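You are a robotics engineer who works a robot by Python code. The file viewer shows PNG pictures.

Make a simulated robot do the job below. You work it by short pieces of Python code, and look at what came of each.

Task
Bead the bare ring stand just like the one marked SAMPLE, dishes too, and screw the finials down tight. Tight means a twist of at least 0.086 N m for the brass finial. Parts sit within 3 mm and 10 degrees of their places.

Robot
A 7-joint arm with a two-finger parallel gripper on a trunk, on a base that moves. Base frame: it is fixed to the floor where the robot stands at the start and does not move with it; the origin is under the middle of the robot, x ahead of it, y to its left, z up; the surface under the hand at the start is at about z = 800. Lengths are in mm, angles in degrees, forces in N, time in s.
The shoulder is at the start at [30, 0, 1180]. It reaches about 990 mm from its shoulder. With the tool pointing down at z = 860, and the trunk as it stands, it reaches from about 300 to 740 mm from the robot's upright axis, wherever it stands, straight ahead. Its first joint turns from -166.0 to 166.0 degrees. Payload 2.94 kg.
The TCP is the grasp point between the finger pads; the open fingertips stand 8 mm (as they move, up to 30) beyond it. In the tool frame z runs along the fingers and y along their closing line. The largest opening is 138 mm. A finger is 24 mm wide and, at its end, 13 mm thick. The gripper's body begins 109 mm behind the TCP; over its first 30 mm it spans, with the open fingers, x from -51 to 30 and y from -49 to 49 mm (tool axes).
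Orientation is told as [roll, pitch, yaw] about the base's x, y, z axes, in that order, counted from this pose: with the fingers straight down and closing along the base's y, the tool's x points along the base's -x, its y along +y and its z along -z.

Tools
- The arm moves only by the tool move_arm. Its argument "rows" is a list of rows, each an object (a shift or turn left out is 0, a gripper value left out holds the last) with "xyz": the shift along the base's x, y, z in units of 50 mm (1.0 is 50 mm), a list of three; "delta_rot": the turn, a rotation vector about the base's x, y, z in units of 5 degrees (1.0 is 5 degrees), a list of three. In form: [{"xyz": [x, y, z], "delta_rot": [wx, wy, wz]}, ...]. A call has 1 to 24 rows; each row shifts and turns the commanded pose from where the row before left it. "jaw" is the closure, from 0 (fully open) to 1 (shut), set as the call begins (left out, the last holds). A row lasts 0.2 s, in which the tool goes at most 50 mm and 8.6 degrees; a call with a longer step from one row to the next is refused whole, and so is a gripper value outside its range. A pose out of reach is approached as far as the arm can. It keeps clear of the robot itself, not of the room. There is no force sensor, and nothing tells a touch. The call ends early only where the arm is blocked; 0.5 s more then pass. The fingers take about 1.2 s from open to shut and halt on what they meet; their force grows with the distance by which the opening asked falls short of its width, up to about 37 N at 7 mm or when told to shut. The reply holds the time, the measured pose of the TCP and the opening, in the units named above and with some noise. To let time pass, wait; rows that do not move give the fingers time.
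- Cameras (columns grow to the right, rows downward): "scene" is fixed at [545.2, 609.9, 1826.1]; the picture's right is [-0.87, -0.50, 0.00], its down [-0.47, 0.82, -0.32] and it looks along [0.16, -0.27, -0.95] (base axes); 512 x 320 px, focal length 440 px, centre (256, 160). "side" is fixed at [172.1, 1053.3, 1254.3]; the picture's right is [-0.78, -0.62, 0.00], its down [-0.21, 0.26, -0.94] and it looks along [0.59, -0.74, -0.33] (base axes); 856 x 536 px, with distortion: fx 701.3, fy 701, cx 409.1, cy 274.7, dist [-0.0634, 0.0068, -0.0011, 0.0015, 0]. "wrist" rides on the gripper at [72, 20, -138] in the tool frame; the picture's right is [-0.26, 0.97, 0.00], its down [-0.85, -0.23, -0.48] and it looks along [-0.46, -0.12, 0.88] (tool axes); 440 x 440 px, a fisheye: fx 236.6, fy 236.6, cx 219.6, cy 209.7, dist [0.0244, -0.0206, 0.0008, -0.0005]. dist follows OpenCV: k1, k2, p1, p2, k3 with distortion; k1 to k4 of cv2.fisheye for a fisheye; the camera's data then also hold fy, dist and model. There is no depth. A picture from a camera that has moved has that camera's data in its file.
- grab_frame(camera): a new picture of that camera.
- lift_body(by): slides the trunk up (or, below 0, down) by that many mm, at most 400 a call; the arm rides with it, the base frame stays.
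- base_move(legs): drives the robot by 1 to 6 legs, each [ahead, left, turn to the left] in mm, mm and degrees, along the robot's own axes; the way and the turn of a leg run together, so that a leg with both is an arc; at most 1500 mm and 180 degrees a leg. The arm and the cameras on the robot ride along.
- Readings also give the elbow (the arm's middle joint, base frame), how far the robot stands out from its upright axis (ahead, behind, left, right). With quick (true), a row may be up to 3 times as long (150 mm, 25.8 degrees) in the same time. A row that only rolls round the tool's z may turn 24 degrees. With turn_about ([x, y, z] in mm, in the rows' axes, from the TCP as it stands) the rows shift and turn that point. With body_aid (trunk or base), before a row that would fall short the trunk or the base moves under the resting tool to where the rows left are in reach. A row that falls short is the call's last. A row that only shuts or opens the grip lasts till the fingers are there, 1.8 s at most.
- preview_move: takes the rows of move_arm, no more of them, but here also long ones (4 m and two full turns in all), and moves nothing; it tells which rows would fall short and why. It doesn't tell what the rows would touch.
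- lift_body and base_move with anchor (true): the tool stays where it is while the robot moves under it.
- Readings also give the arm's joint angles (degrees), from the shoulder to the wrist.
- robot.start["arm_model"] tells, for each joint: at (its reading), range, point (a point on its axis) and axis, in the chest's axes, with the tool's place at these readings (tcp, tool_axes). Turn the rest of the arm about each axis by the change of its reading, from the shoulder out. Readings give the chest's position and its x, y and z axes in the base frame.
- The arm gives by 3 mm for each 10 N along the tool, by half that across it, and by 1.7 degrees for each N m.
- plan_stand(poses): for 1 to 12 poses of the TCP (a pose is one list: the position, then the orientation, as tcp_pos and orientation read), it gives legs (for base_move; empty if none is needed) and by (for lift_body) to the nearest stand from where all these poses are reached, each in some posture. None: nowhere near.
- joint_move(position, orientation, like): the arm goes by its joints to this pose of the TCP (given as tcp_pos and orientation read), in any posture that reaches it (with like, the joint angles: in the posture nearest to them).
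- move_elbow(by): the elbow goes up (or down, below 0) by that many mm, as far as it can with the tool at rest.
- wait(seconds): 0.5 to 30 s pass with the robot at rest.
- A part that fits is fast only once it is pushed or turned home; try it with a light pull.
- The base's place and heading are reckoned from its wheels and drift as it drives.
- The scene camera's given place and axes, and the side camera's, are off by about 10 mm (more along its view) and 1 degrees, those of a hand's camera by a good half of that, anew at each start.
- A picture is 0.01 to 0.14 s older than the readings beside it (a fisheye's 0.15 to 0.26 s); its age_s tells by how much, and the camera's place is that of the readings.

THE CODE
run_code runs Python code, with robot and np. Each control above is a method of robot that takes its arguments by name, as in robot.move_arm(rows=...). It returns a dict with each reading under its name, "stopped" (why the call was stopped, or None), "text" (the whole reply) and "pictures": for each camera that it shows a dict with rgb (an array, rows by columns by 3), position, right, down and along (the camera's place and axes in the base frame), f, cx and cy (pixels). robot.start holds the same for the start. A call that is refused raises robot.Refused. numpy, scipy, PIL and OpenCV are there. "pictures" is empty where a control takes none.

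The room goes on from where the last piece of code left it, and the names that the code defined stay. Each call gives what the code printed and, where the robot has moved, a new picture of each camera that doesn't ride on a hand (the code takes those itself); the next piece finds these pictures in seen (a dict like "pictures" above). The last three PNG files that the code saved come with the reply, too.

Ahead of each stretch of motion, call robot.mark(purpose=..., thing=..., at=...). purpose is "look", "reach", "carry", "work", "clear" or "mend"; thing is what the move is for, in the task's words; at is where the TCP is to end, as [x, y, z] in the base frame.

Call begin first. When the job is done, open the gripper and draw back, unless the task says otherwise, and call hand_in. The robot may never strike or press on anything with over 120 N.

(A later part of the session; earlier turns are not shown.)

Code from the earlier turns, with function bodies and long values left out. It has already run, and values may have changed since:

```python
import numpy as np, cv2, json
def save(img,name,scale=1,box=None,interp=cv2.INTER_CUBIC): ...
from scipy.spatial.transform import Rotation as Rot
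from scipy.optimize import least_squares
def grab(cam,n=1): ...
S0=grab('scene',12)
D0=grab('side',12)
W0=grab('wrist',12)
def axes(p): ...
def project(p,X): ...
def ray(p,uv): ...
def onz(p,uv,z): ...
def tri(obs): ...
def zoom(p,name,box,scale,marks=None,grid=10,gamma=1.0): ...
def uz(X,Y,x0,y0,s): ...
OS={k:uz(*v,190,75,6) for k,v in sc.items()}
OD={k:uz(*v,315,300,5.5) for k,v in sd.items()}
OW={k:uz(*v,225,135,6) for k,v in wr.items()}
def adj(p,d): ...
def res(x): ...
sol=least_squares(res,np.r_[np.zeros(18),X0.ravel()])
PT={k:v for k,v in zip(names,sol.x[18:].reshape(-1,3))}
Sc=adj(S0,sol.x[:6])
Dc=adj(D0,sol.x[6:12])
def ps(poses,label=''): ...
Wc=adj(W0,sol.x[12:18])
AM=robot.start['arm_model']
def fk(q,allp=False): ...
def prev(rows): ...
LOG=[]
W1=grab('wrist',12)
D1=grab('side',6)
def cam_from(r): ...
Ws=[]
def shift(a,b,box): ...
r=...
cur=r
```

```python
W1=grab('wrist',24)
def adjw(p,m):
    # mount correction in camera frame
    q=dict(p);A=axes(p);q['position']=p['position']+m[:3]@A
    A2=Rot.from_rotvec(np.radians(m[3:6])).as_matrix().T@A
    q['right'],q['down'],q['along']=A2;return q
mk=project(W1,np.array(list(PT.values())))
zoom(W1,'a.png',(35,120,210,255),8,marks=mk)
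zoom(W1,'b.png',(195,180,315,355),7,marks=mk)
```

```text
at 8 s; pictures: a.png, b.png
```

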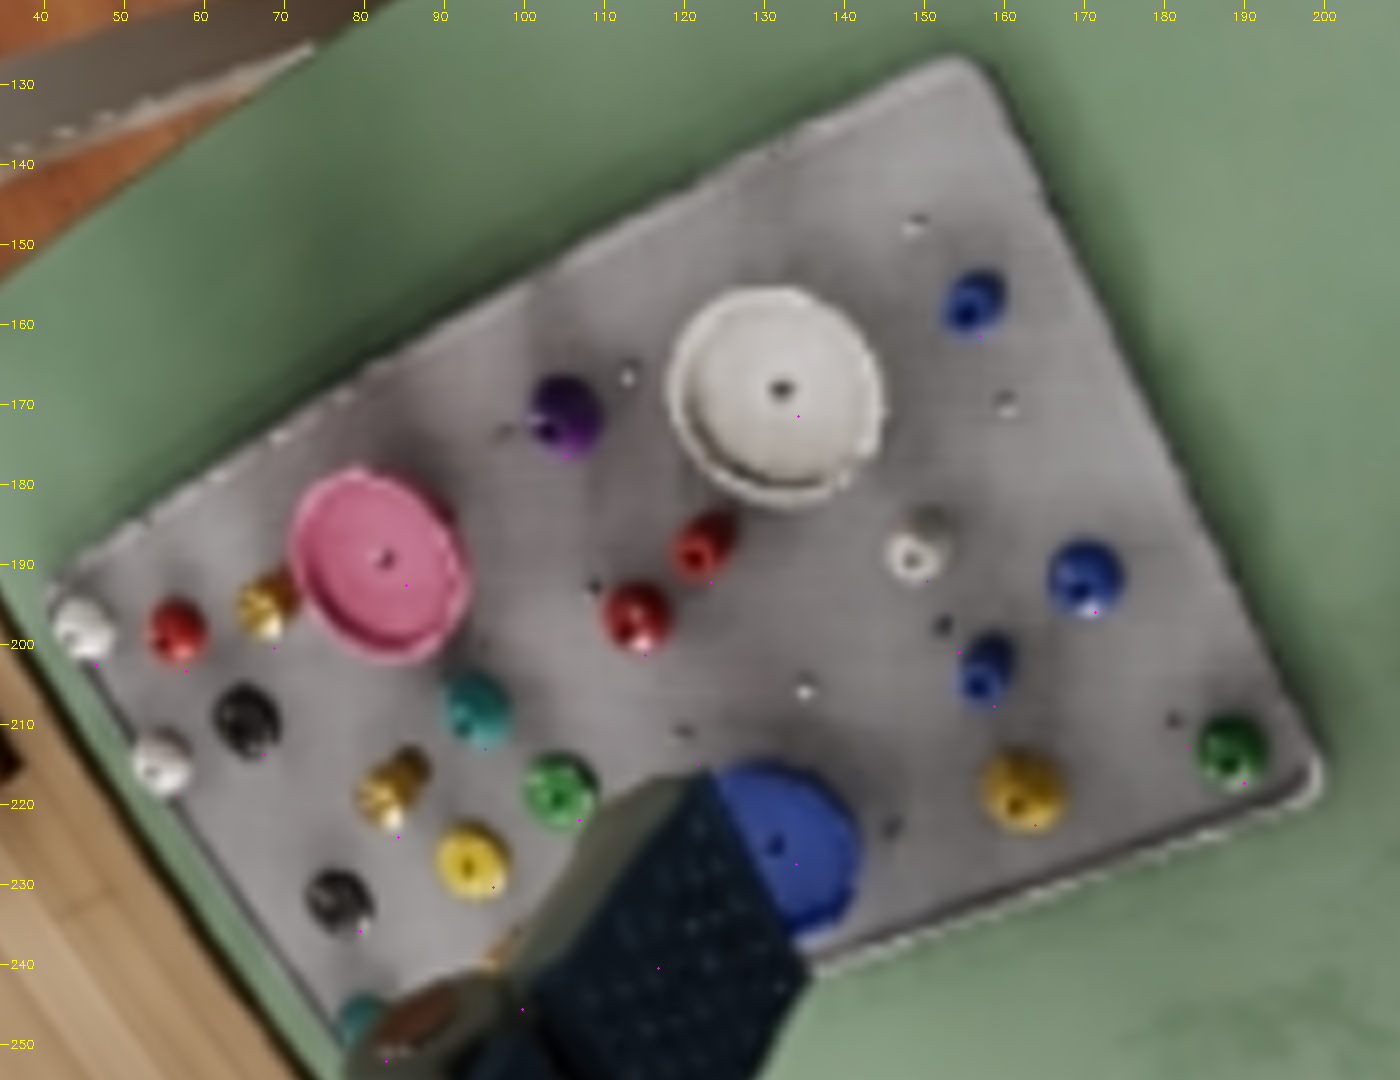

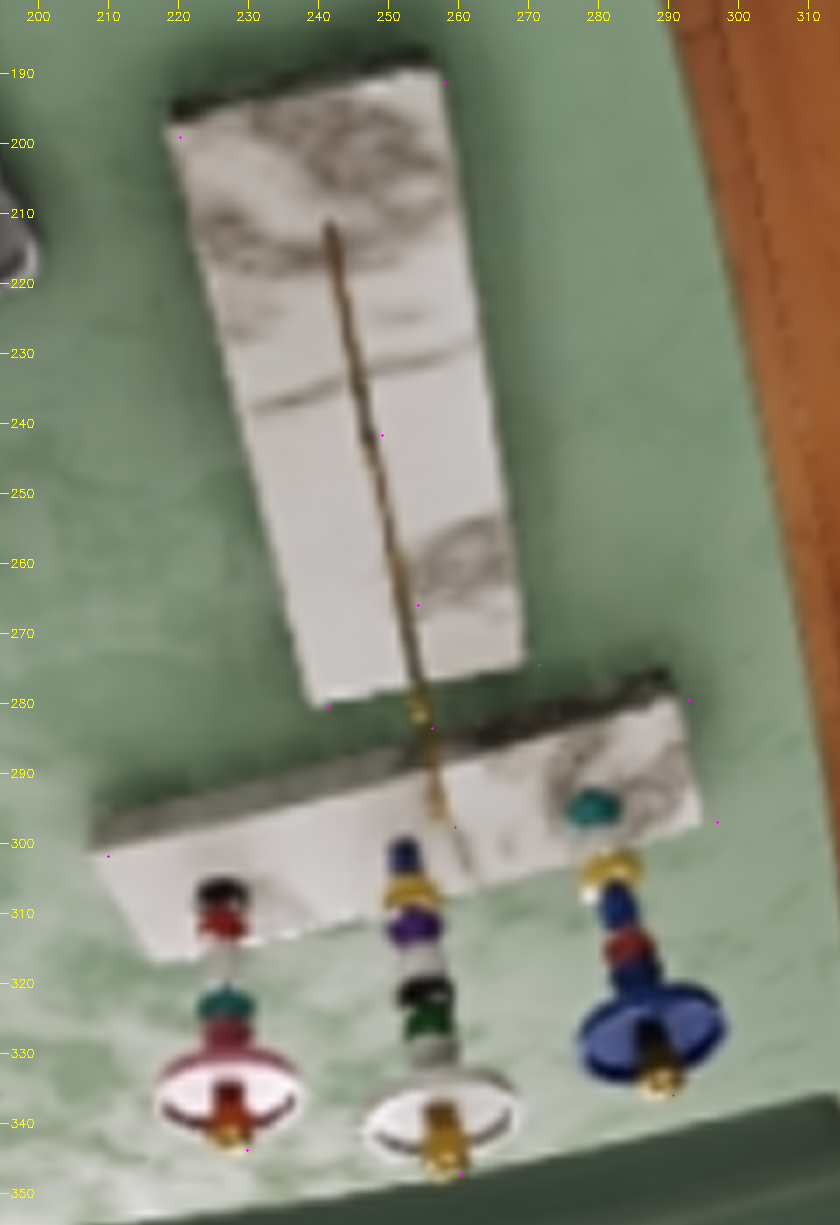

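```python
from scipy.sparse import lil_matrix
VIEW={'S':S0,'D':D0,'W0':W0,'W1':W1}
OBS=[]  # (view,name,uv,sigma)
for k,v in OS.items(): OBS.append(('S',k,v,0.3))
for k,v in OD.items(): OBS.append(('D',k,v,0.4))
for k,v in OW.items(): OBS.append(('W0',k,v,0.4))
for k,v in {'whiteD':(782,389),'pinkD':(386,559),'blueD':(776,846),'bbar2':(966,314),'purple':(546,430),'rbar':(695,557),'wbar':(911,559),'bball':(1080,588),'bbar1':(980,687),'ybic':(1016,804),'green':(1229,760),'teal2':(465,725),'gdisc':(558,797),'ydisc1':(469,866),'red1':(163,641),'red2':(626,626),'pegA':(683,733),'pegB':(942,628),'pegC':(1173,722)}.items(): OBS.append(('W1',k,uz(*v,35,120,8),0.3))
for k,v in {'c3':(163,126),'c4':(437,68),'c1':(312,708),'c2':(526,660),'baseN':(330,226),'s3':(88,851),'s2':(678,697),'s1':(704,825)}.items(): OBS.append(('W1',k,uz(*v,195,180,7),0.5))
ZG=[['c1','c2','c3','c4','baseF','baseM','baseN','s1','s2','s3'],['pinkD','blueD','whiteD'],['white1','white2','red1','red2','green','bball'],['teal1','teal2','purple','ybic'],['ydisc1','ydisc2','gdisc','black1','black2'],['bbar1','bbar2','wbar','rbar'],['fin1','fin2','fin3'],['pegA','pegB','pegC']]
CAL={'S':sol.x[:6].copy(),'D':sol.x[6:12].copy(),'mount':np.zeros(6)}
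def camof(v,C=None):
    C=CAL if C is None else C
    if v in('S','D'): return adj(VIEW[v],C[v])
    return adj(adjw(VIEW[v],C['mount']),C.get(v,np.zeros(6)))
def BA(verbose=True,sp=0.3,sr=0.05):
    vs=list(VIEW);ks=sorted({o[1] for o in OBS});blocks=['mount']+vs
    x0=np.r_[np.concatenate([CAL.get(b,np.zeros(6)) for b in blocks]),np.concatenate([PT[k] for k in ks])]
    nb=len(blocks)*6;ki={k:i for i,k in enumerate(ks)}
    by={v:[o for o in OBS if o[0]==v] for v in vs}
    arr={v:(np.array([ki[o[1]] for o in by[v]],int),np.array([o[2] for o in by[v]]),np.array([o[3] for o in by[v]])) for v in vs if by[v]}
    sig=np.concatenate([{'mount':[4,4,4,.5,.5,.5],'S':[12,12,12,.8,.8,.8],'D':[12,12,12,.8,.8,.8],'W0':[8,8,.5,.05,.05,.7]}.get(b,[sp]*3+[sr]*3) for b in blocks])
    def f(x):
        C={b:x[6*i:6*i+6] for i,b in enumerate(blocks)};X=x[nb:].reshape(-1,3);r=[x[:nb]/sig]
        for v,(ii,uv,s) in arr.items(): r.append(((project(camof(v,C),X[ii])-uv)/s[:,None]).ravel())
        for a in 'FMN': r.append((X[ki['tip'+a]]-X[ki['base'+a]])[:2]/0.15)
        for g in ZG:
            z=np.array([X[ki[k],2] for k in g if k in ki]); r.append((z-z.mean())/0.2)
        return np.concatenate(r)
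    s=least_squares(f,x0,loss='soft_l1',f_scale=2.0)
    for i,b in enumerate(blocks): CAL[b]=s.x[6*i:6*i+6]
    for k in ks: PT[k]=s.x[nb+3*ki[k]:nb+3*ki[k]+3]
    cov=np.linalg.inv(s.jac.T@s.jac);sd=np.sqrt(np.diag(cov))
    if verbose:
        print('rms',np.sqrt(np.mean(s.fun**2)).round(2))
        for i,b in enumerate(blocks): print(b,CAL[b].round(2),'+-',sd[6*i:6*i+6].round(2))
        for o in OBS:
            e=project(camof(o[0]),PT[o[1]])[0]-o[2]
            if np.abs(e).max()>2.5*o[3]: print('  out',o[0],o[1],e.round(1))
    return {k:sd[nb+3*ki[k]:nb+3*ki[k]+3] for k in ks}
SD=BA()
for k in ('tipN','tipM','tipF','baseN','teal2','white1','ydisc1','bbar1','red1','blueD','fin1','pegA'): print(k,PT[k].round(1),SD[k].round(1))
Sc=camof('S');Dc=camof('D')
zf=PT['teal2'][2]-20.3
pegs_side=[(449,388),(623,441),(715,367),(895,421),(974,350),(1160,398),(1086,468),(1003,552),(714,578),(914,640),(612,667),(819,733),(524,515),(234,538),(1228,322)]
PEG=onz(Dc,[uz(*v,315,300,5.5) for v in pegs_side],PT['pegA'][2])
print(PEG.round(0))
RIM=onz(Sc,[uz(*v,190,75,6) for v in [(432,68),(940,252),(604,1108),(60,872)]],zf+5);print(RIM.round())
zoom(S0,'a.png',(190,75,360,270),6,marks=project(Sc,PEG))
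```

```text
rms 0.58
mount [-0.38  1.44  0.95  0.11  0.52 -0.38] +- [3.68 3.76 3.76 0.23 0.2  0.33]
S [-9.4  -0.64 -7.66  0.06 -0.45 -0.75] +- [4.85 4.52 7.14 0.16 0.21 0.37]
D [-5.05  8.73  9.3  -0.41  0.08 -0.27] +- [5.92 6.52 4.13 0.09 0.1  0.37]
W0 [-3.75  2.29  0.17  0.02 -0.02 -0.49] +- [3.69 5.83 0.5  0.05 0.05 0.16]
W1 [ 0.01 -0.01 -0.06 -0.01  0.02  0.01] +- [0.3  0.3  0.3  0.05 0.05 0.05]
  out D s1 [-0.3 -1.1]
  out D s2 [-0.1  1. ]
  out W1 pegA [-0.5  0.9]
tipN [748.6 602.7 953. ] [5.3 4.2 5.8]
tipM [827.9 599.7 964.7] [5.9 4.5 5.8]
tipF [907.3 596.7 935. ] [6.7 4.8 6. ]
baseN [748.6 602.8 827.8] [5.3 4.2 7. ]
teal2 [652.8 269.4 831.2] [5.2 6.1 7. ]
white1 [635.8 137.4 829.3] [5.6 7.3 7. ]
ydisc1 [701.3 237.  822. ] [5.6 6.5 7.1]
bbar1 [682.6 431.4 834.1] [5.  4.8 6.9]
red1 [597.3 171.2 829.4] [5.3 6.9 7. ]
blueD [712.3 354.5 838.1] [5.4 5.5 6.9]
fin1 [736.9 236.  839.7] [5.9 6.5 6.9]
pegA [681.6 328.2 817.9] [5.3 5.6 7.1]
[[727. 380. 818.]
 [675. 376. 818.]
 [682. 328. 818.]
 [629. 324. 818.]
 [635. 278. 818.]
 [583. 272. 818.]
 [579. 316. 818.]
 [573. 364. 818.]
 [618. 417. 818.]
 [567. 411. 818.]
 [613. 463. 818.]
 [562. 457. 818.]
 [671. 421. 818.]
 [717. 473. 818.]
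 [591. 221. 818.]]
[[791. 138. 816.]
 [566. 111. 816.]
 [525. 486. 816.]
 [749. 509. 816.]]
at 8 s; pictures: a.png
```

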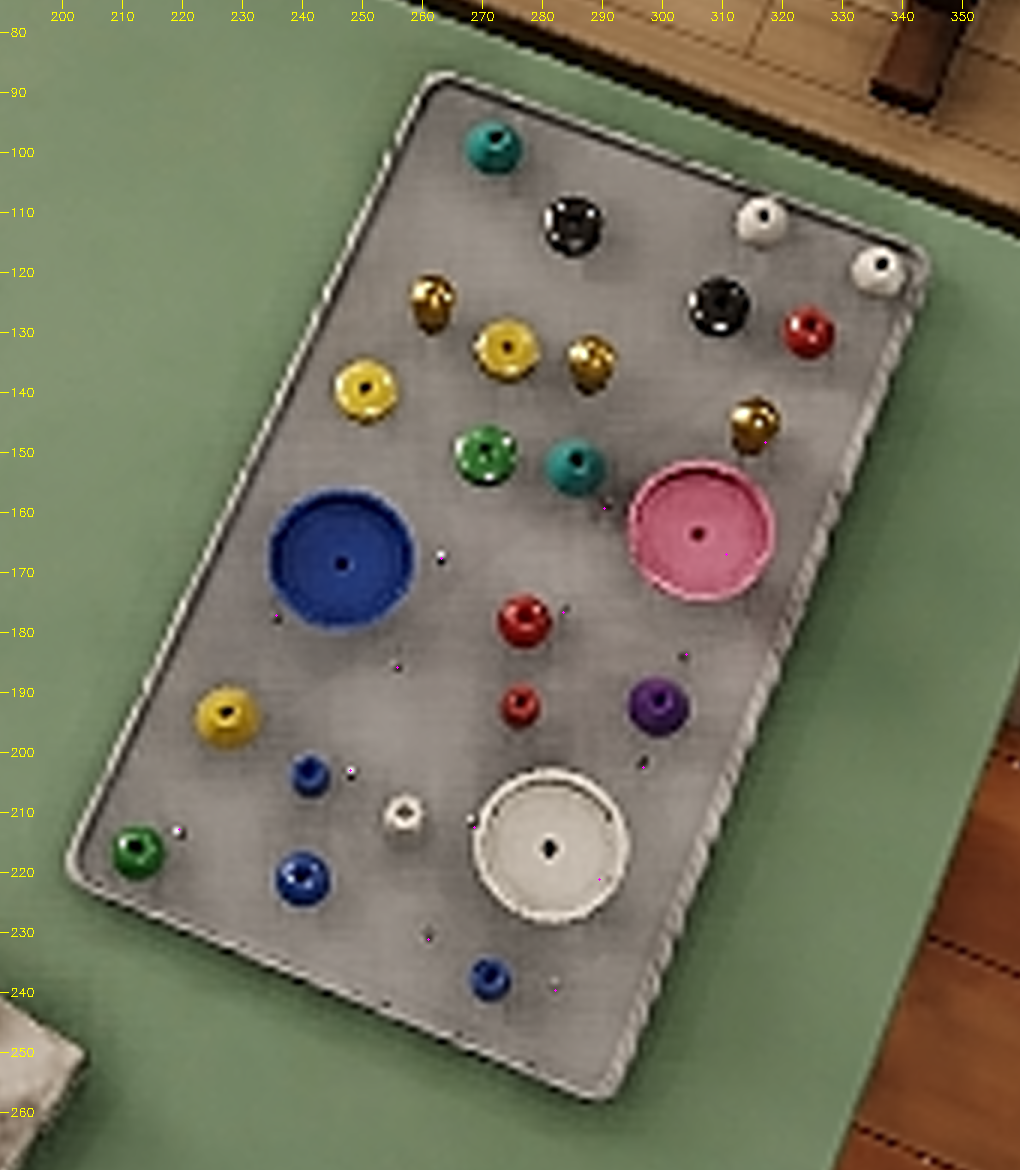

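```python
D1=grab('side',8)
FL=np.diag([-1,1,-1.])
def Rof(o): return Rot.from_euler('xyz',o,degrees=True).as_matrix()@FL
def eul(R): return Rot.from_matrix(R@FL).as_euler('xyz',degrees=True)
# nominal camera-in-tool from the start pose
Rt0=np.array(AM['tool_axes']).T
CT=axes(robot.start['pictures']['wrist'])@Rt0   # rows: camera axes in tool frame
print(CT.round(4), Rt0.T@(robot.start['pictures']['wrist']['position']-(np.array(AM['tcp'])+[0,0,1180])))
CP=np.array([72,20,-138.])
def toolpose(p):
    R=axes(p).T@CT
    return p['position']-R@CP,R
tp,tR=toolpose(W1);print(tp,eul(tR))
corn=np.array([[sx*12,sy*69,8] for sx in(-1,1) for sy in(-1,1)]+[[0,0,-109],[0,0,-99],[0,0,-89],[30,49,-109],[-30,49,-109],[30,-49,-109]])
zoom(D1,'a.png',(275,0,465,215),6,marks=project(Dc,tp+corn@tR.T),gamma=0.7)
mk=project(camof('W1'),tp+corn@tR.T);print(mk.round(1))
zoom(W1,'b.png',(300,150,400,250),10,marks=mk,gamma=0.7)
zoom(W1,'c.png',(65,200,165,300),10,marks=mk,gamma=0.7)
```

```text
[[-2.620e-01  9.651e-01 -7.000e-04]
 [-8.493e-01 -2.309e-01 -4.748e-01]
 [-4.584e-01 -1.238e-01  8.801e-01]] [  70.99798   20.22097 -138.69798]
[ 568.22926344  599.02630521 1140.4103058 ] [-0.03415931  0.00130631 -0.47120627]
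[[135.8 236.7]
 [314.9 195.9]
 [122.9 210.5]
 [312.1 164.5]
 [216.5 377.1]
 [216.5 350.1]
 [216.6 325.9]
 [398.  274.5]
 [355.4 373.7]
 [ 37.6 327.3]]
at 8 s; pictures: a.png, b.png, c.png
```

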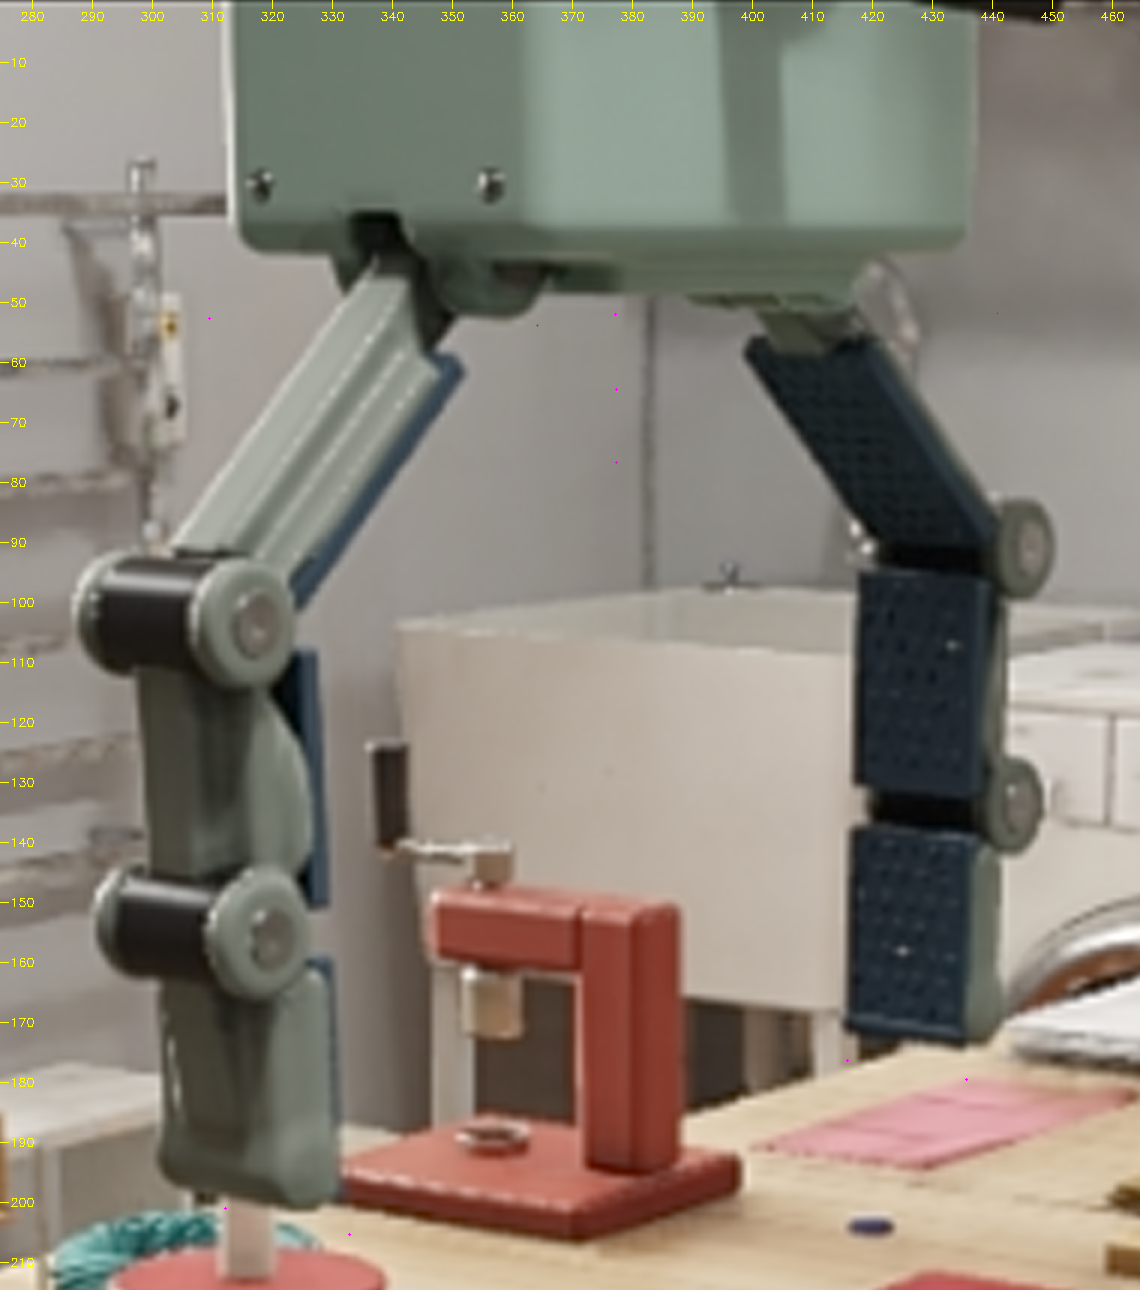

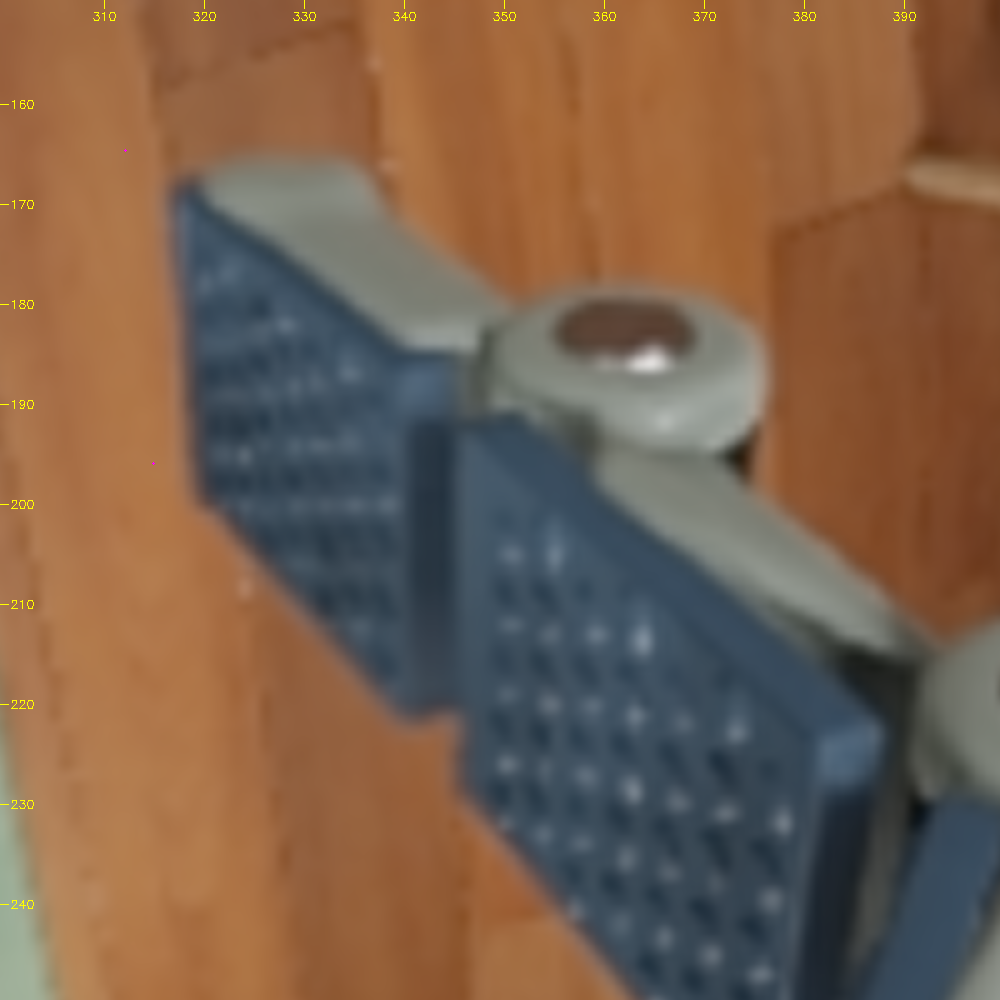

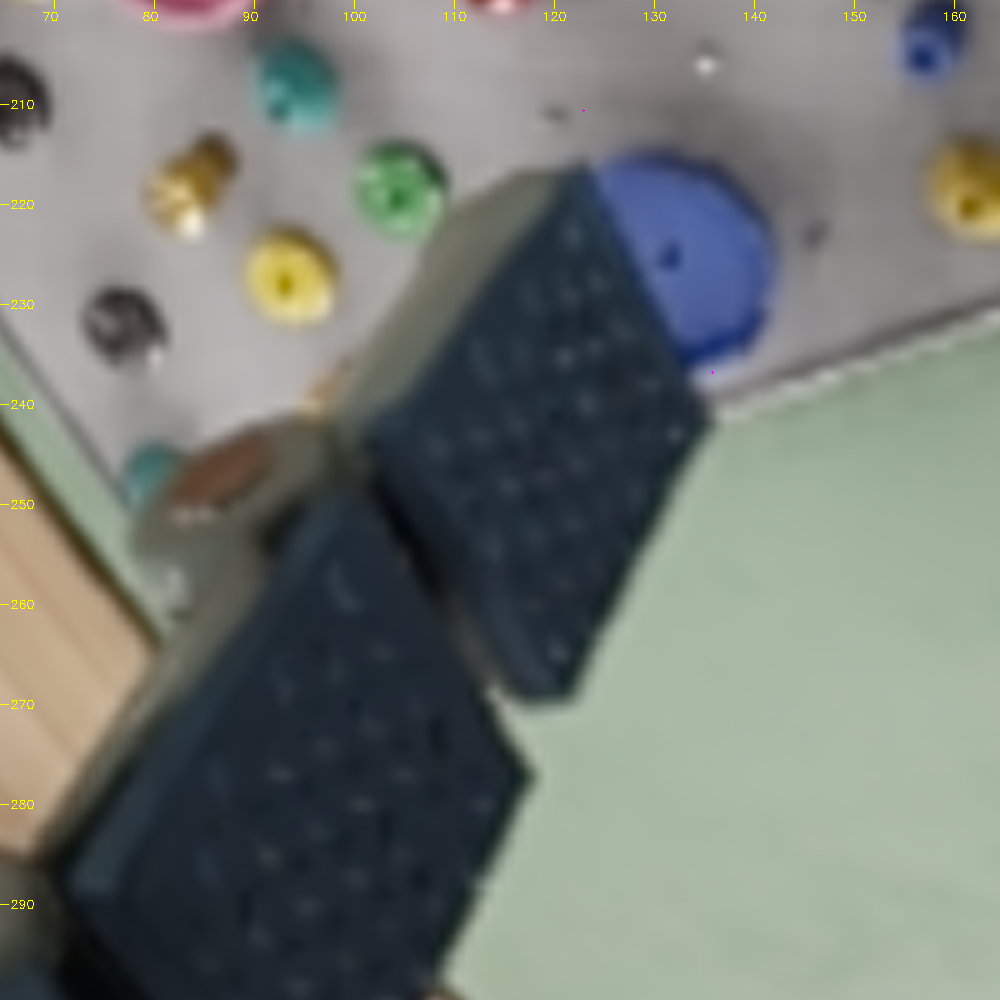

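```python
FIX={}
for nm,c,uw,ud in [('padLm',[-12,-69,8],(136.3,242),uz(846,1034,275,0,6)),('padLp',[12,-69,8],(123.3,215.5),uz(966,1046,275,0,6)),('padRp',[12,69,8],(316.5,167.5),uz(342,1200,275,0,6)),('padRm',[-12,69,8],(319,199.5),None)]:
    PT[nm]=tp+tR@np.array(c,float);FIX[nm]=(PT[nm].copy(),np.array([.5,.4,.6]))
    OBS.append(('W1',nm,np.array(uw),0.5))
    if ud is not None: OBS.append(('D',nm,ud,0.5))
def BA(verbose=True,sp=0.3,sr=0.05,only=None):
    vs=list(VIEW);ks=sorted({o[1] for o in OBS});blocks=['mount']+vs
    x0=np.r_[np.concatenate([CAL.get(b,np.zeros(6)) for b in blocks]),np.concatenate([PT[k] for k in ks])]
    nb=len(blocks)*6;ki={k:i for i,k in enumerate(ks)}
    by={v:[o for o in OBS if o[0]==v] for v in vs}
    arr={v:(np.array([ki[o[1]] for o in by[v]],int),np.array([o[2] for o in by[v]]),np.array([o[3] for o in by[v]])) for v in vs if by[v]}
    sig=np.concatenate([{'mount':[4,4,4,.5,.5,.5],'S':[12,12,12,.8,.8,.8],'D':[12,12,12,.8,.8,.8],'W0':[8,8,.5,.05,.05,.7]}.get(b,[sp]*3+[sr]*3) for b in blocks])
    def f(x):
        C={b:x[6*i:6*i+6] for i,b in enumerate(blocks)};X=x[nb:].reshape(-1,3);r=[x[:nb]/sig]
        for v,(ii,uv,s) in arr.items(): r.append(((project(camof(v,C),X[ii])-uv)/s[:,None]).ravel())
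        for a in 'FMN': r.append((X[ki['tip'+a]]-X[ki['base'+a]])[:2]/0.2)
        for g in ZG:
            z=np.array([X[ki[k],2] for k in g if k in ki]); r.append((z-z.mean())/0.2)
        for k,(p,s) in FIX.items(): r.append((X[ki[k]]-p)/s)
        return np.concatenate(r)
    s=least_squares(f,x0,loss='soft_l1',f_scale=2.0,max_nfev=25)
    for i,b in enumerate(blocks): CAL[b]=s.x[6*i:6*i+6]
    for k in ks: PT[k]=s.x[nb+3*ki[k]:nb+3*ki[k]+3]
    cov=np.linalg.inv(s.jac.T@s.jac);sd=np.sqrt(np.diag(cov))
    if verbose:
        print('rms',np.sqrt(np.mean(s.fun**2)).round(2))
        for i,b in enumerate(blocks): print(b,CAL[b].round(2),'+-',sd[6*i:6*i+6].round(2))
        for o in OBS:
            e=project(camof(o[0]),PT[o[1]])[0]-o[2]
            if np.abs(e).max()>2.5*o[3]: print('  out',o[0],o[1],e.round(1))
    return {k:sd[nb+3*ki[k]:nb+3*ki[k]+3] for k in ks}
SD=BA()
for k in ('tipN','tipM','tipF','baseN','teal2','white1','ydisc1','bbar1','red1','blueD','fin1','pegA','padLm','padRp'): print(k,PT[k].round(1),SD[k].round(1))
Sc=camof('S');Dc=camof('D')
KIND={}
for g,k in zip(ZG[1:7],['dish','ball','bic','disc','bar','fin']):
    for n in g: KIND[n]=k
RAD={'dish':28.5,'ball':10.2,'bic':11.7,'disc':12,'bar':7.6,'fin':8.2}
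HT={'dish':27.1,'ball':18.3,'bic':20.3,'disc':11,'bar':23.3,'fin':28.8}
INTRAY=set(KIND)
def mapextras():
    global PEG,RIM,ZF
    ZF=PT['teal2'][2]-HT['bic']
    PEG=onz(camof('D'),[uz(*v,315,300,5.5) for v in pegs_side],PT['pegA'][2])
    RIM=onz(camof('S'),[uz(*v,190,75,6) for v in [(428,64),(942,250),(604,1110),(58,874)]],ZF+5)
mapextras()
def clearance(n,yaw,op,skip=(),th=15):
    c=PT[n][:2];a=np.radians(yaw);ex=np.array([np.cos(a),np.sin(a)]);ey=np.array([-np.sin(a),np.cos(a)])
    def d(p):
        q=np.atleast_2d(p)[:,:2]-c;u=np.abs(q@ex);v=np.abs(q@ey)
        return np.hypot(np.maximum(u-12.5,0),np.maximum(np.maximum(v-(op/2+th),RAD[KIND[n]]-1-v),0))
    parts=min(d(PT[k])[0]-RAD[KIND[k]] for k in INTRAY if k!=n and k not in skip)
    pegs=d(PEG).min()-1.5
    rim=min(d(RIM[i]+np.linspace(0,1,200)[:,None]*(RIM[(i+1)%4]-RIM[i])).min() for i in range(4))-4
    return parts,pegs,rim
for n in ['teal1','teal2','white1','white2','ydisc1','ydisc2','bbar1','bbar2','red1','red2','purple','black1','black2','green','wbar','fin1','fin2','fin3','pinkD','blueD','whiteD']:
    op=2*RAD[KIND[n]]+9
    print(n.ljust(7),' '.join('%d:%d/%d/%d'%(y,*np.minimum(clearance(n,y,op),20)) for y in range(-90,90,15)))
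```

```text
rms 0.59
mount [-2.04 -1.79  4.81  0.06  0.53 -0.24] +- [0.64 0.65 0.74 0.17 0.15 0.2 ]
S [ -9.45  -0.78 -13.5    0.04  -0.42  -0.92] +- [3.23 2.8  4.27 0.16 0.21 0.23]
D [-2.98  8.83  4.43 -0.44  0.11 -0.47] +- [3.18 2.79 1.41 0.08 0.1  0.23]
W0 [-4.52  3.89  0.03  0.01 -0.   -0.52] +- [2.2  3.22 0.49 0.05 0.05 0.15]
W1 [ 0.01 -0.02 -0.04 -0.    0.    0.01] +- [0.3  0.3  0.3  0.05 0.05 0.05]
  out D s1 [-0.3 -1.2]
  out W1 pegA [-0.5  0.9]
tipN [747.6 601.6 948.7] [1.9 1.1 1.6]
tipM [826.8 598.3 960.3] [2.4 1.4 1.6]
tipF [905.9 595.1 930.8] [3.  1.6 1.8]
baseN [747.6 601.6 823.7] [1.9 1.1 2.4]
teal2 [650.9 269.  827.2] [2.  2.6 2.4]
white1 [633.5 137.3 825.4] [2.3 3.4 2.4]
ydisc1 [699.2 236.6 818.1] [2.3 2.8 2.5]
bbar1 [681.1 430.7 830.1] [1.8 1.7 2.3]
red1 [595.2 171.2 825.4] [2.1 3.2 2.4]
blueD [710.5 353.9 834.2] [2.1 2.1 2.3]
fin1 [734.7 235.5 835.8] [2.5 2.9 2.4]
pegA [679.8 327.6 814. ] [2.  2.3 2.4]
padLm [ 579.8  529.8 1132.3] [0.4 0.4 0.5]
padRp [ 556.7  668.2 1132.4] [0.4 0.3 0.5]
teal1   -90:2/20/4 -75:3/20/4 -60:10/20/0 -45:17/20/-4 -30:20/20/-4 -15:20/20/-4 0:20/20/-4 15:15/20/-4 30:7/20/-4 45:2/20/-4 60:3/20/-3 75:4/20/1
teal2   -90:-8/-1/20 -75:-7/-1/20 -60:-7/2/20 -45:-8/5/20 -30:0/9/20 -15:5/8/20 0:2/4/20 15:4/0/20 30:3/-1/20 45:-1/-1/20 60:-4/-1/20 75:-4/-1/20
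white1  -90:11/20/0 -75:10/20/-1 -60:9/20/-4 -45:4/20/-4 -30:-2/20/-4 -15:-3/20/-4 0:-1/20/-4 15:-2/20/-4 30:-3/20/-4 45:2/20/-4 60:9/20/-4 75:8/20/-4
white2  -90:11/20/-4 -75:9/20/-4 -60:3/20/-4 -45:-2/20/-4 -30:-1/20/-4 -15:0/20/-4 0:-2/20/-4 15:0/20/-4 30:7/20/-4 45:12/20/-4 60:10/20/-4 75:9/20/-4
ydisc1  -90:-6/20/20 -75:-5/20/20 -60:-6/20/20 -45:-3/20/20 -30:3/20/20 -15:2/20/20 0:0/20/20 15:2/20/20 30:1/20/20 45:1/20/20 60:-3/20/20 75:-5/20/20
ydisc2  -90:12/20/-3 -75:10/20/-4 -60:11/20/-4 -45:6/20/-3 -30:2/20/0 -15:4/20/5 0:4/20/12 15:2/20/11 30:7/20/4 45:15/20/0 60:10/20/-3 75:11/20/-4
bbar1   -90:0/-1/20 -75:-1/-1/20 -60:0/-1/20 -45:5/-1/20 -30:9/-1/20 -15:2/-1/20 0:0/-1/20 15:1/0/20 30:1/2/20 45:0/5/20 60:-1/1/20 75:0/0/20
bbar2   -90:11/-1/7 -75:10/-1/5 -60:6/-1/0 -45:0/-1/-4 -30:-5/1/-4 -15:-5/5/-4 0:-3/9/-4 15:-4/11/-4 30:-5/8/-4 45:-3/3/-4 60:2/-1/-3 75:8/0/0
red1    -90:-4/20/3 -75:-4/20/3 -60:-6/20/2 -45:-2/20/3 -30:-1/18/6 -15:0/16/11 0:-2/18/18 15:0/18/17 30:7/16/10 45:6/19/5 60:0/20/2 75:-6/20/2
red2    -90:12/-1/20 -75:15/-1/20 -60:13/-1/20 -45:13/-1/20 -30:9/-1/20 -15:3/-1/20 0:-3/-1/20 15:-1/0/20 30:-1/4/20 45:-3/8/20 60:0/4/20 75:7/0/20
purple  -90:13/10/1 -75:12/10/1 -60:14/7/0 -45:13/3/2 -30:9/-1/5 -15:4/-1/11 0:4/-1/18 15:6/-1/16 30:4/-1/9 45:4/-1/4 60:9/3/1 75:16/7/0
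black1  -90:2/20/20 -75:3/20/20 -60:10/20/20 -45:18/20/14 -30:17/20/11 -15:16/20/10 0:18/20/11 15:15/20/10 30:8/20/10 45:2/20/11 60:3/20/15 75:4/20/20
black2  -90:-4/20/20 -75:-4/20/20 -60:-6/20/20 -45:0/20/20 -30:-1/20/20 -15:-3/20/20 0:-1/20/20 15:-2/20/20 30:-2/20/20 45:4/20/20 60:1/20/20 75:-6/20/20
green   -90:20/1/-4 -75:20/-1/-4 -60:20/-1/-4 -45:20/-1/-4 -30:18/-1/-4 -15:19/-1/-4 0:20/-1/-4 15:18/-1/-4 30:19/1/-4 45:20/4/-4 60:20/8/-4 75:20/5/-4
wbar    -90:-1/-1/20 -75:0/-1/20 -60:-1/-1/20 -45:-1/-1/20 -30:1/1/20 -15:6/6/20 0:5/10/20 15:10/11/20 30:12/6/20 45:7/0/20 60:1/0/20 75:-2/0/20
fin1    -90:-4/20/11 -75:-5/20/11 -60:-5/20/9 -45:1/20/10 -30:2/20/13 -15:4/20/18 0:4/20/20 15:2/20/20 30:4/20/17 45:0/20/13 60:-6/20/10 75:-5/20/10
fin2    -90:-6/20/20 -75:-5/20/20 -60:-6/20/20 -45:-6/20/20 -30:0/20/20 -15:3/20/20 0:2/20/20 15:4/20/20 30:3/20/20 45:1/20/20 60:0/20/20 75:-7/20/20
fin3    -90:15/-1/11 -75:13/0/11 -60:8/0/10 -45:2/1/11 -30:-2/2/14 -15:-2/4/19 0:0/4/20 15:-1/2/20 30:-2/1/18 45:0/0/13 60:6/0/11 75:12/-1/10
pinkD   -90:-2/-1/-4 -75:-1/-1/-4 -60:10/4/-4 -45:15/7/-1 -30:9/8/5 -15:-1/4/15 0:0/2/20 15:-1/-1/20 30:5/-1/13 45:10/2/4 60:0/6/-2 75:-2/-1/-4
blueD   -90:14/7/1 -75:15/3/1 -60:14/-1/1 -45:18/-1/5 -30:12/-1/12 -15:12/-1/20 0:12/1/20 15:12/9/20 30:19/7/20 45:19/-1/11 60:20/-1/4 75:19/-1/1
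whiteD  -90:-1/-1/2 -75:0/-1/1 -60:0/-1/2 -45:8/4/5 -30:8/1/12 -15:-3/2/20 0:-3/2/20 15:-4/0/20 30:2/0/20 45:2/0/11 60:3/3/4 75:7/-1/1
at 8 s; pictures: none, as the robot has not moved
```

```python
import time
from scipy.spatial.transform import Slerp
def Ryt(yaw,tilt=0.0):
    return Rot.from_euler('z',yaw,degrees=True).as_matrix()@Rot.from_euler('y',-tilt,degrees=True).as_matrix()@FL
def pose():
    p=robot.grab_frame(camera='wrist')['pictures']['wrist'];return toolpose(p)
def blend(pts,rad):
    pts=[np.array(p,float) for p in pts];out=[pts[0]]
    for i in range(1,len(pts)-1):
        a,b,c=pts[i-1],pts[i],pts[i+1];r=rad[i-1] if hasattr(rad,'__len__') else rad
        ra,rc=(r if hasattr(r,'__len__') else (r,r))
        la,lc=np.linalg.norm(a-b),np.linalg.norm(c-b)
        ra=min(ra,la*(1 if i==1 else .5));rc=min(rc,lc*(1 if i==len(pts)-2 else .5))
        p0=b+(a-b)/max(la,1e-9)*ra;p2=b+(c-b)/max(lc,1e-9)*rc
        for t in np.linspace(0,1,30): out.append((1-t)**2*p0+2*t*(1-t)*b+t*t*p2)
    out.append(pts[-1]);out=np.array(out)
    s=np.r_[0,np.cumsum(np.linalg.norm(np.diff(out,axis=0),axis=1))]
    return out,s
def plan(p0,R0,way,R1=None,rad=40,v=46,acc=16,v0=None,v1=None,rot=(0,1),w=8.0,slow=None):
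    """returns list of poses; rot=(a,b): stretch of the path (fractions, or mm if >1 / <0) over which the hand turns"""
    R1=R0 if R1 is None else R1
    P,s=blend([p0]+list(way),rad);L=s[-1]
    rv=Rot.from_matrix(R1@R0.T).as_rotvec();ang=np.degrees(np.linalg.norm(rv))
    a,b=rot;a=a*L if 0<=a<=1 else a;b=b*L if 0<b<=1 else L+b
    g=np.linspace(0,L,600);vv=np.full_like(g,float(v))
    if ang>0.5 and b>a: vv[(g>=a)&(g<=b)]=min(v,w*(b-a)/ang)
    if slow:
        for (s0,s1,vs) in slow:
            s0=s0 if s0>=0 else L+s0;s1=s1 if s1>0 else L+s1
            m=(g>=s0)&(g<=s1);vv[m]=np.minimum(vv[m],vs)
    vv[0]=min(vv[0],v0 or 5);vv[-1]=min(vv[-1],v1 or 3);ds=g[1]-g[0]
    for i in range(1,len(g)): vv[i]=min(vv[i],np.sqrt(vv[i-1]**2+2*acc*ds))
    for i in range(len(g)-2,-1,-1): vv[i]=min(vv[i],np.sqrt(vv[i+1]**2+2*acc*ds))
    t=np.r_[0,np.cumsum(ds/((vv[1:]+vv[:-1])/2))];n=max(1,int(np.ceil(t[-1])))
    ss=np.interp(np.linspace(0,t[-1],n+1)[1:],t,g);ss[-1]=L
    out=[]
    for x in ss:
        f=np.clip((x-a)/(b-a),0,1) if b>a else 1.0
        out.append((np.array([np.interp(x,s,P[:,k]) for k in range(3)]),Rot.from_rotvec(rv*f).as_matrix()@R0))
    return out
def torows(p0,R0,poses):
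    rows=[]
    for p,R in poses:
        rows.append({'xyz':[float(x) for x in (p-p0)/50],'delta_rot':[float(x) for x in np.degrees(Rot.from_matrix(R@R0.T).as_rotvec())/5]});p0,R0=p,R
    return rows
def run(rows,jaw=None,show=True):
    global cur
    for i in range(0,len(rows),24):
        kw={} if jaw is None or i else {'jaw':float(jaw)}
        cur=robot.move_arm(rows=rows[i:i+24],**kw)
        if cur['stopped']: print('STOPPED',cur['stopped'],cur['text']);break
    LOG.append({k:v for k,v in cur.items() if k!='pictures'})
    if show: print('t',cur['time'],'rows',len(rows),'tcp',cur['tcp_pos'],cur['orientation'],'w',cur['width'],'q',cur['joint angles'],'chest',cur['chest position'])
    return cur
def jawfor(op): return float(np.clip(1-op/138,0,1))
def look(n=10,settle=0.35):
    if settle: time.sleep(settle)
    ps_=[robot.grab_frame(camera='wrist')['pictures']['wrist'] for i in range(n)]
    p=dict(ps_[-1]);p['rgb']=np.mean([q['rgb'].astype(np.float32) for q in ps_],0)
    p['drift']=ps_[-1]['position']-ps_[0]['position']
    return p
p0,R0=pose()
tgt=np.r_[PT['teal2'][:2],ZF+85]
rows=torows(p0,R0,plan(p0,R0,[tgt+[0,0,70],tgt],Ryt(-15),rad=[(150,60)],rot=(0,.85)))
print(len(rows),robot.preview_move(rows=rows)['text'])
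robot.mark(purpose='reach',thing='teal bead',at=[float(x) for x in tgt])
run(rows,jaw=jawfor(33))
print(cur['pictures'].keys())
W2=look(16);p,R=toolpose(W2);print(p.round(2),eul(R).round(2),'target',tgt.round(2),W2['drift'])
D2=grab('side',4);VIEW['W2']=W2
zoom(W2,'a.png',(60,50,400,370),4,marks=project(camof('W2'),np.array([PT[k] for k in KIND])),grid=20)
zoom(D2,'b.png',(400,150,600,400),5)
```

```text
12 every row is in reach
t 10.5 rows 12 tcp [650.5, 268.6, 892.9] [0.0, -0.1, -14.9] w 32.4 q [14.8, 44.4, -12.9, 97.9, 14.3, 39.3, -20.7] chest [151.8, 486.7, 1180.0]
dict_keys([])
[652.26 268.84 892.18] [-1.900e-01 -1.000e-02 -1.487e+01] target [650.9  269.05 891.92] [0. 0. 0.]
at 10 s; pictures: scene, side, a.png, b.png
```

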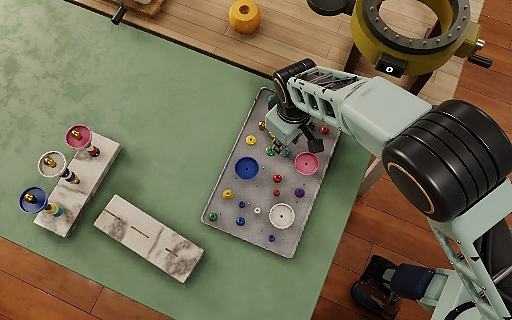

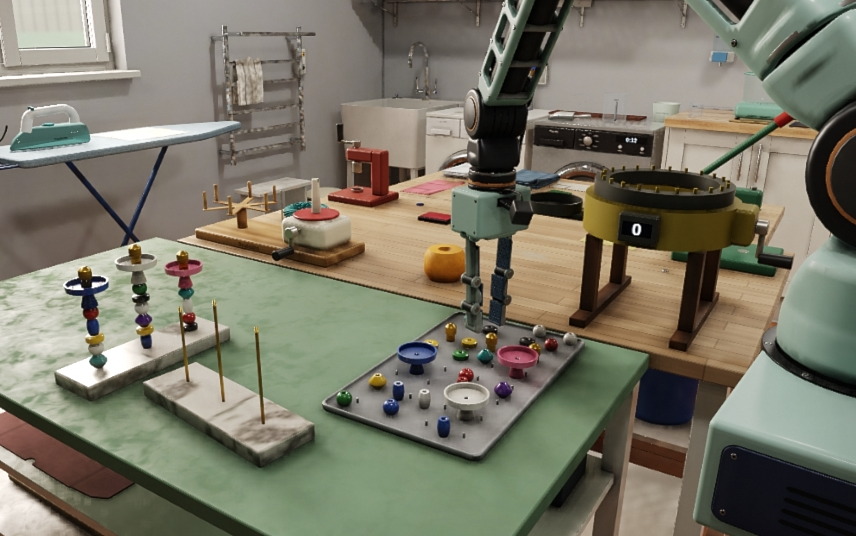

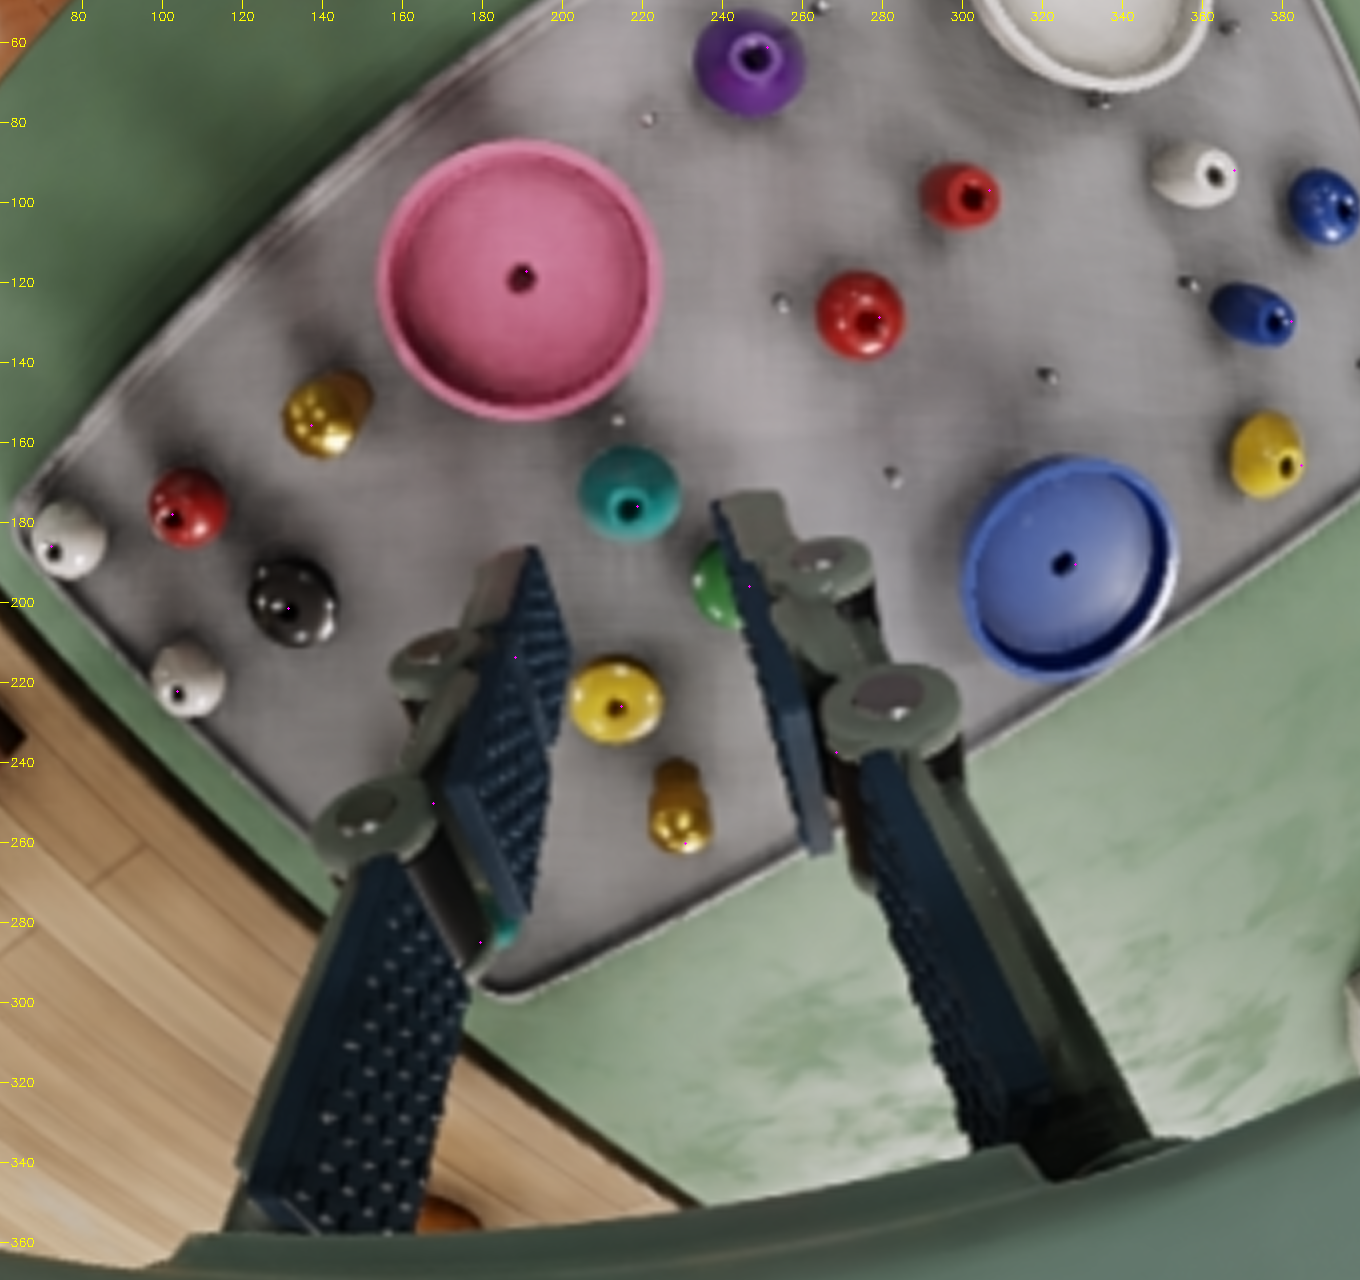

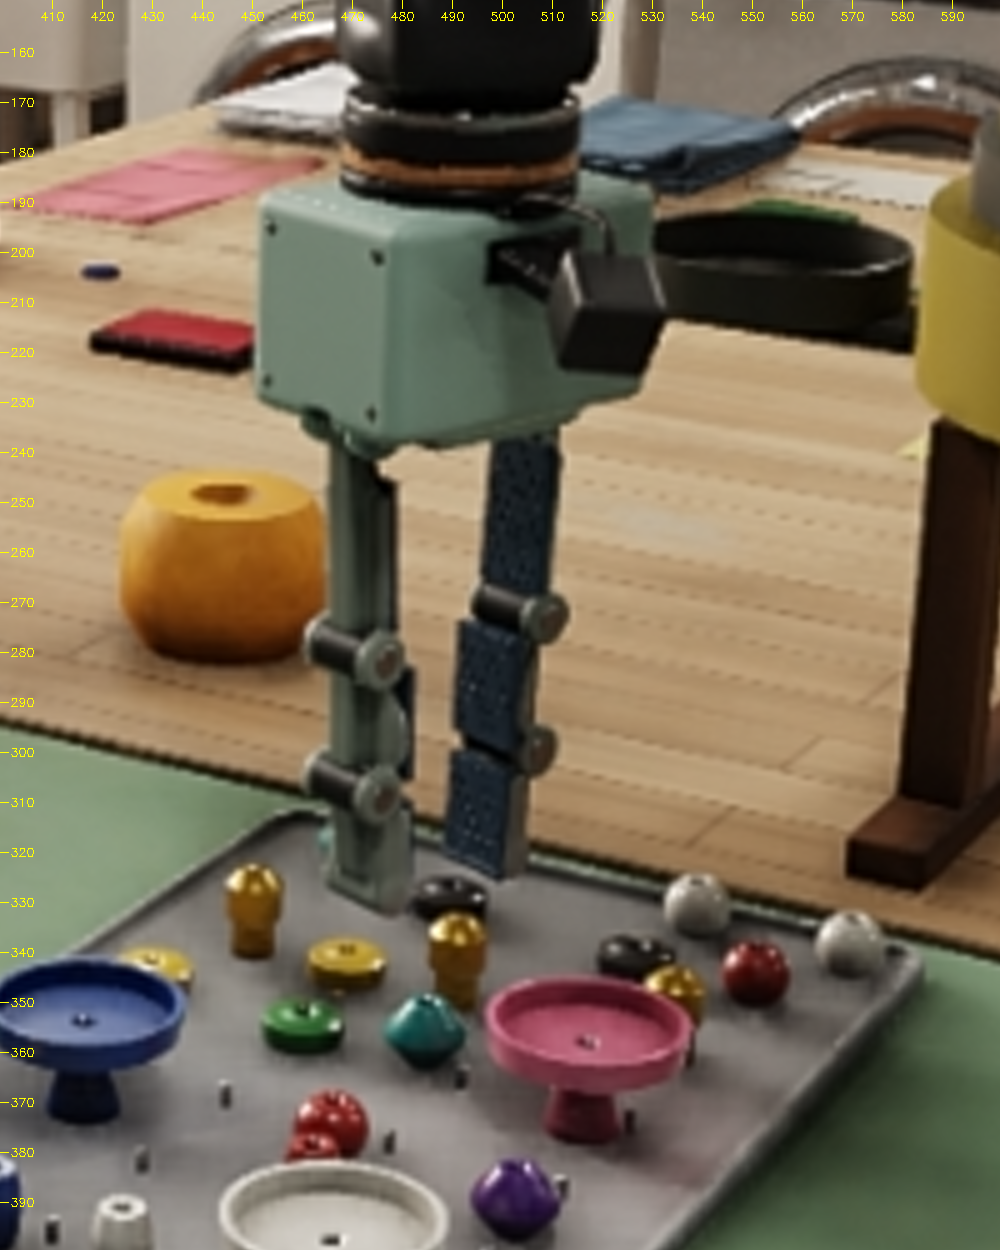

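```python
from scipy.ndimage import map_coordinates,gaussian_filter
def darkspot(p,uv,rad):
    g=p['rgb'].max(2);u,v=uv
    for it in range(6):
        U,V=np.meshgrid(np.arange(-rad,rad+.01,.25),np.arange(-rad,rad+.01,.25));m=U*U+V*V<=rad*rad
        val=map_coordinates(g,[v+V[m],u+U[m]],order=1)
        ring=np.percentile(val[(U*U+V*V)[m]>(.8*rad)**2],30);lo=val.min()
        w=np.clip((lo+.75*(ring-lo)-val)/(.5*(ring-lo)+1e-6),0,1)
        u+=(w*U[m]).sum()/w.sum();v+=(w*V[m]).sum()/w.sum()
    return np.array([u,v]),2*np.sqrt(w.sum()/16/np.pi)
for k,v in dict(pinkD=(521,278),teal2=(628,511),purple=(755,58),rbar=(972,198),red2=(868,319),wbar=(1215,176),bball=(1346,209),bbar1=(1275,322),ybic=(1286,467),blueD=(1063,564),ydisc1=(616,708),red1=(171,520),white2=(53,551),white1=(177,694),black2=(289,611)).items():
    uv=uz(*v,60,50,4);u2,dia=darkspot(W2,uv,4.5)
    print(k,(u2-uv).round(2),round(dia*np.linalg.norm(PT[k]-W2['position'])/236.6,1))
    OBS.append(('W2',k,u2 if np.abs(u2-uv).max()<.7 else uv,0.3))
SD=BA(sp=0.8,sr=0.15)
for k in ('tipN','tipM','tipF','baseN','teal2','white1','ydisc1','bbar1','red1','blueD','fin1','pegA'): print(k,PT[k].round(1),SD[k].round(1))
zoom(W2,'a.png',(165,140,285,270),10,gamma=.8)
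zoom(D0,'b.png',(440,305,510,370),16)
zoom(D0,'c.png',(325,365,435,420),12)
```

```text
pinkD [0.13 0.02] 4.7
teal2 [ 0.36 -0.39] 4.8
purple [-0.09  0.18] 4.9
rbar [0.13 0.05] 4.7
red2 [0.04 0.71] 4.9
wbar [-0.09  0.07] 4.1
bball [-0.47  0.5 ] 4.2
bbar1 [-0.23  0.3 ] 3.9
ybic [ 0.   -0.12] 3.9
blueD [-0.15 -0.13] 4.9
ydisc1 [-0.03  0.09] 4.5
red1 [ 0.55 -0.06] 4.2
white2 [0.25 0.3 ] 3.9
white1 [ 0.15 -0.1 ] 3.5
black2 [0.07 0.4 ] 4.4
rms 0.6
mount [-2.27 -1.22  3.5   0.19  0.57 -0.16] +- [0.74 0.8  0.91 0.17 0.14 0.18]
S [-9.68 -1.18 -9.    0.07 -0.41 -0.84] +- [3.2  2.74 2.46 0.16 0.2  0.17]
D [-6.48 11.44  5.91 -0.39  0.15 -0.38] +- [2.11 1.9  1.18 0.08 0.1  0.17]
W0 [-4.76 -0.16 -0.06 -0.01  0.01 -0.38] +- [1.82 1.9  0.49 0.05 0.05 0.17]
W1 [ 0.04 -0.06 -0.85 -0.05 -0.07  0.13] +- [0.73 0.74 0.79 0.11 0.12 0.12]
W2 [-0.01 -0.02  0.87  0.15 -0.01 -0.07] +- [0.73 0.75 0.79 0.13 0.14 0.12]
  out D s1 [-0.3 -1.2]
  out W1 pegA [-0.5  0.9]
tipN [748.9 602.  947.1] [1.1 0.9 1. ]
tipM [828.6 598.9 958.8] [1.3 1.1 1. ]
tipF [908.3 595.7 928.9] [1.6 1.2 1.1]
baseN [748.8 602.1 821. ] [1.1 0.9 1.3]
teal2 [651.8 267.  824.4] [1.2 1.1 1.3]
white1 [634.4 134.2 822.6] [1.4 1.6 1.3]
ydisc1 [700.9 234.3 815.2] [1.4 1.3 1.4]
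bbar1 [682.1 429.7 827.2] [1.  0.9 1.2]
red1 [595.9 168.4 822.7] [1.3 1.4 1.3]
blueD [711.6 352.7 831.6] [1.2 1.  1.2]
fin1 [736.4 233.4 833. ] [1.5 1.5 1.4]
pegA [680.9 326.2 811.2] [1.2 1.2 1.3]
at 10 s; pictures: a.png, b.png, c.png
```

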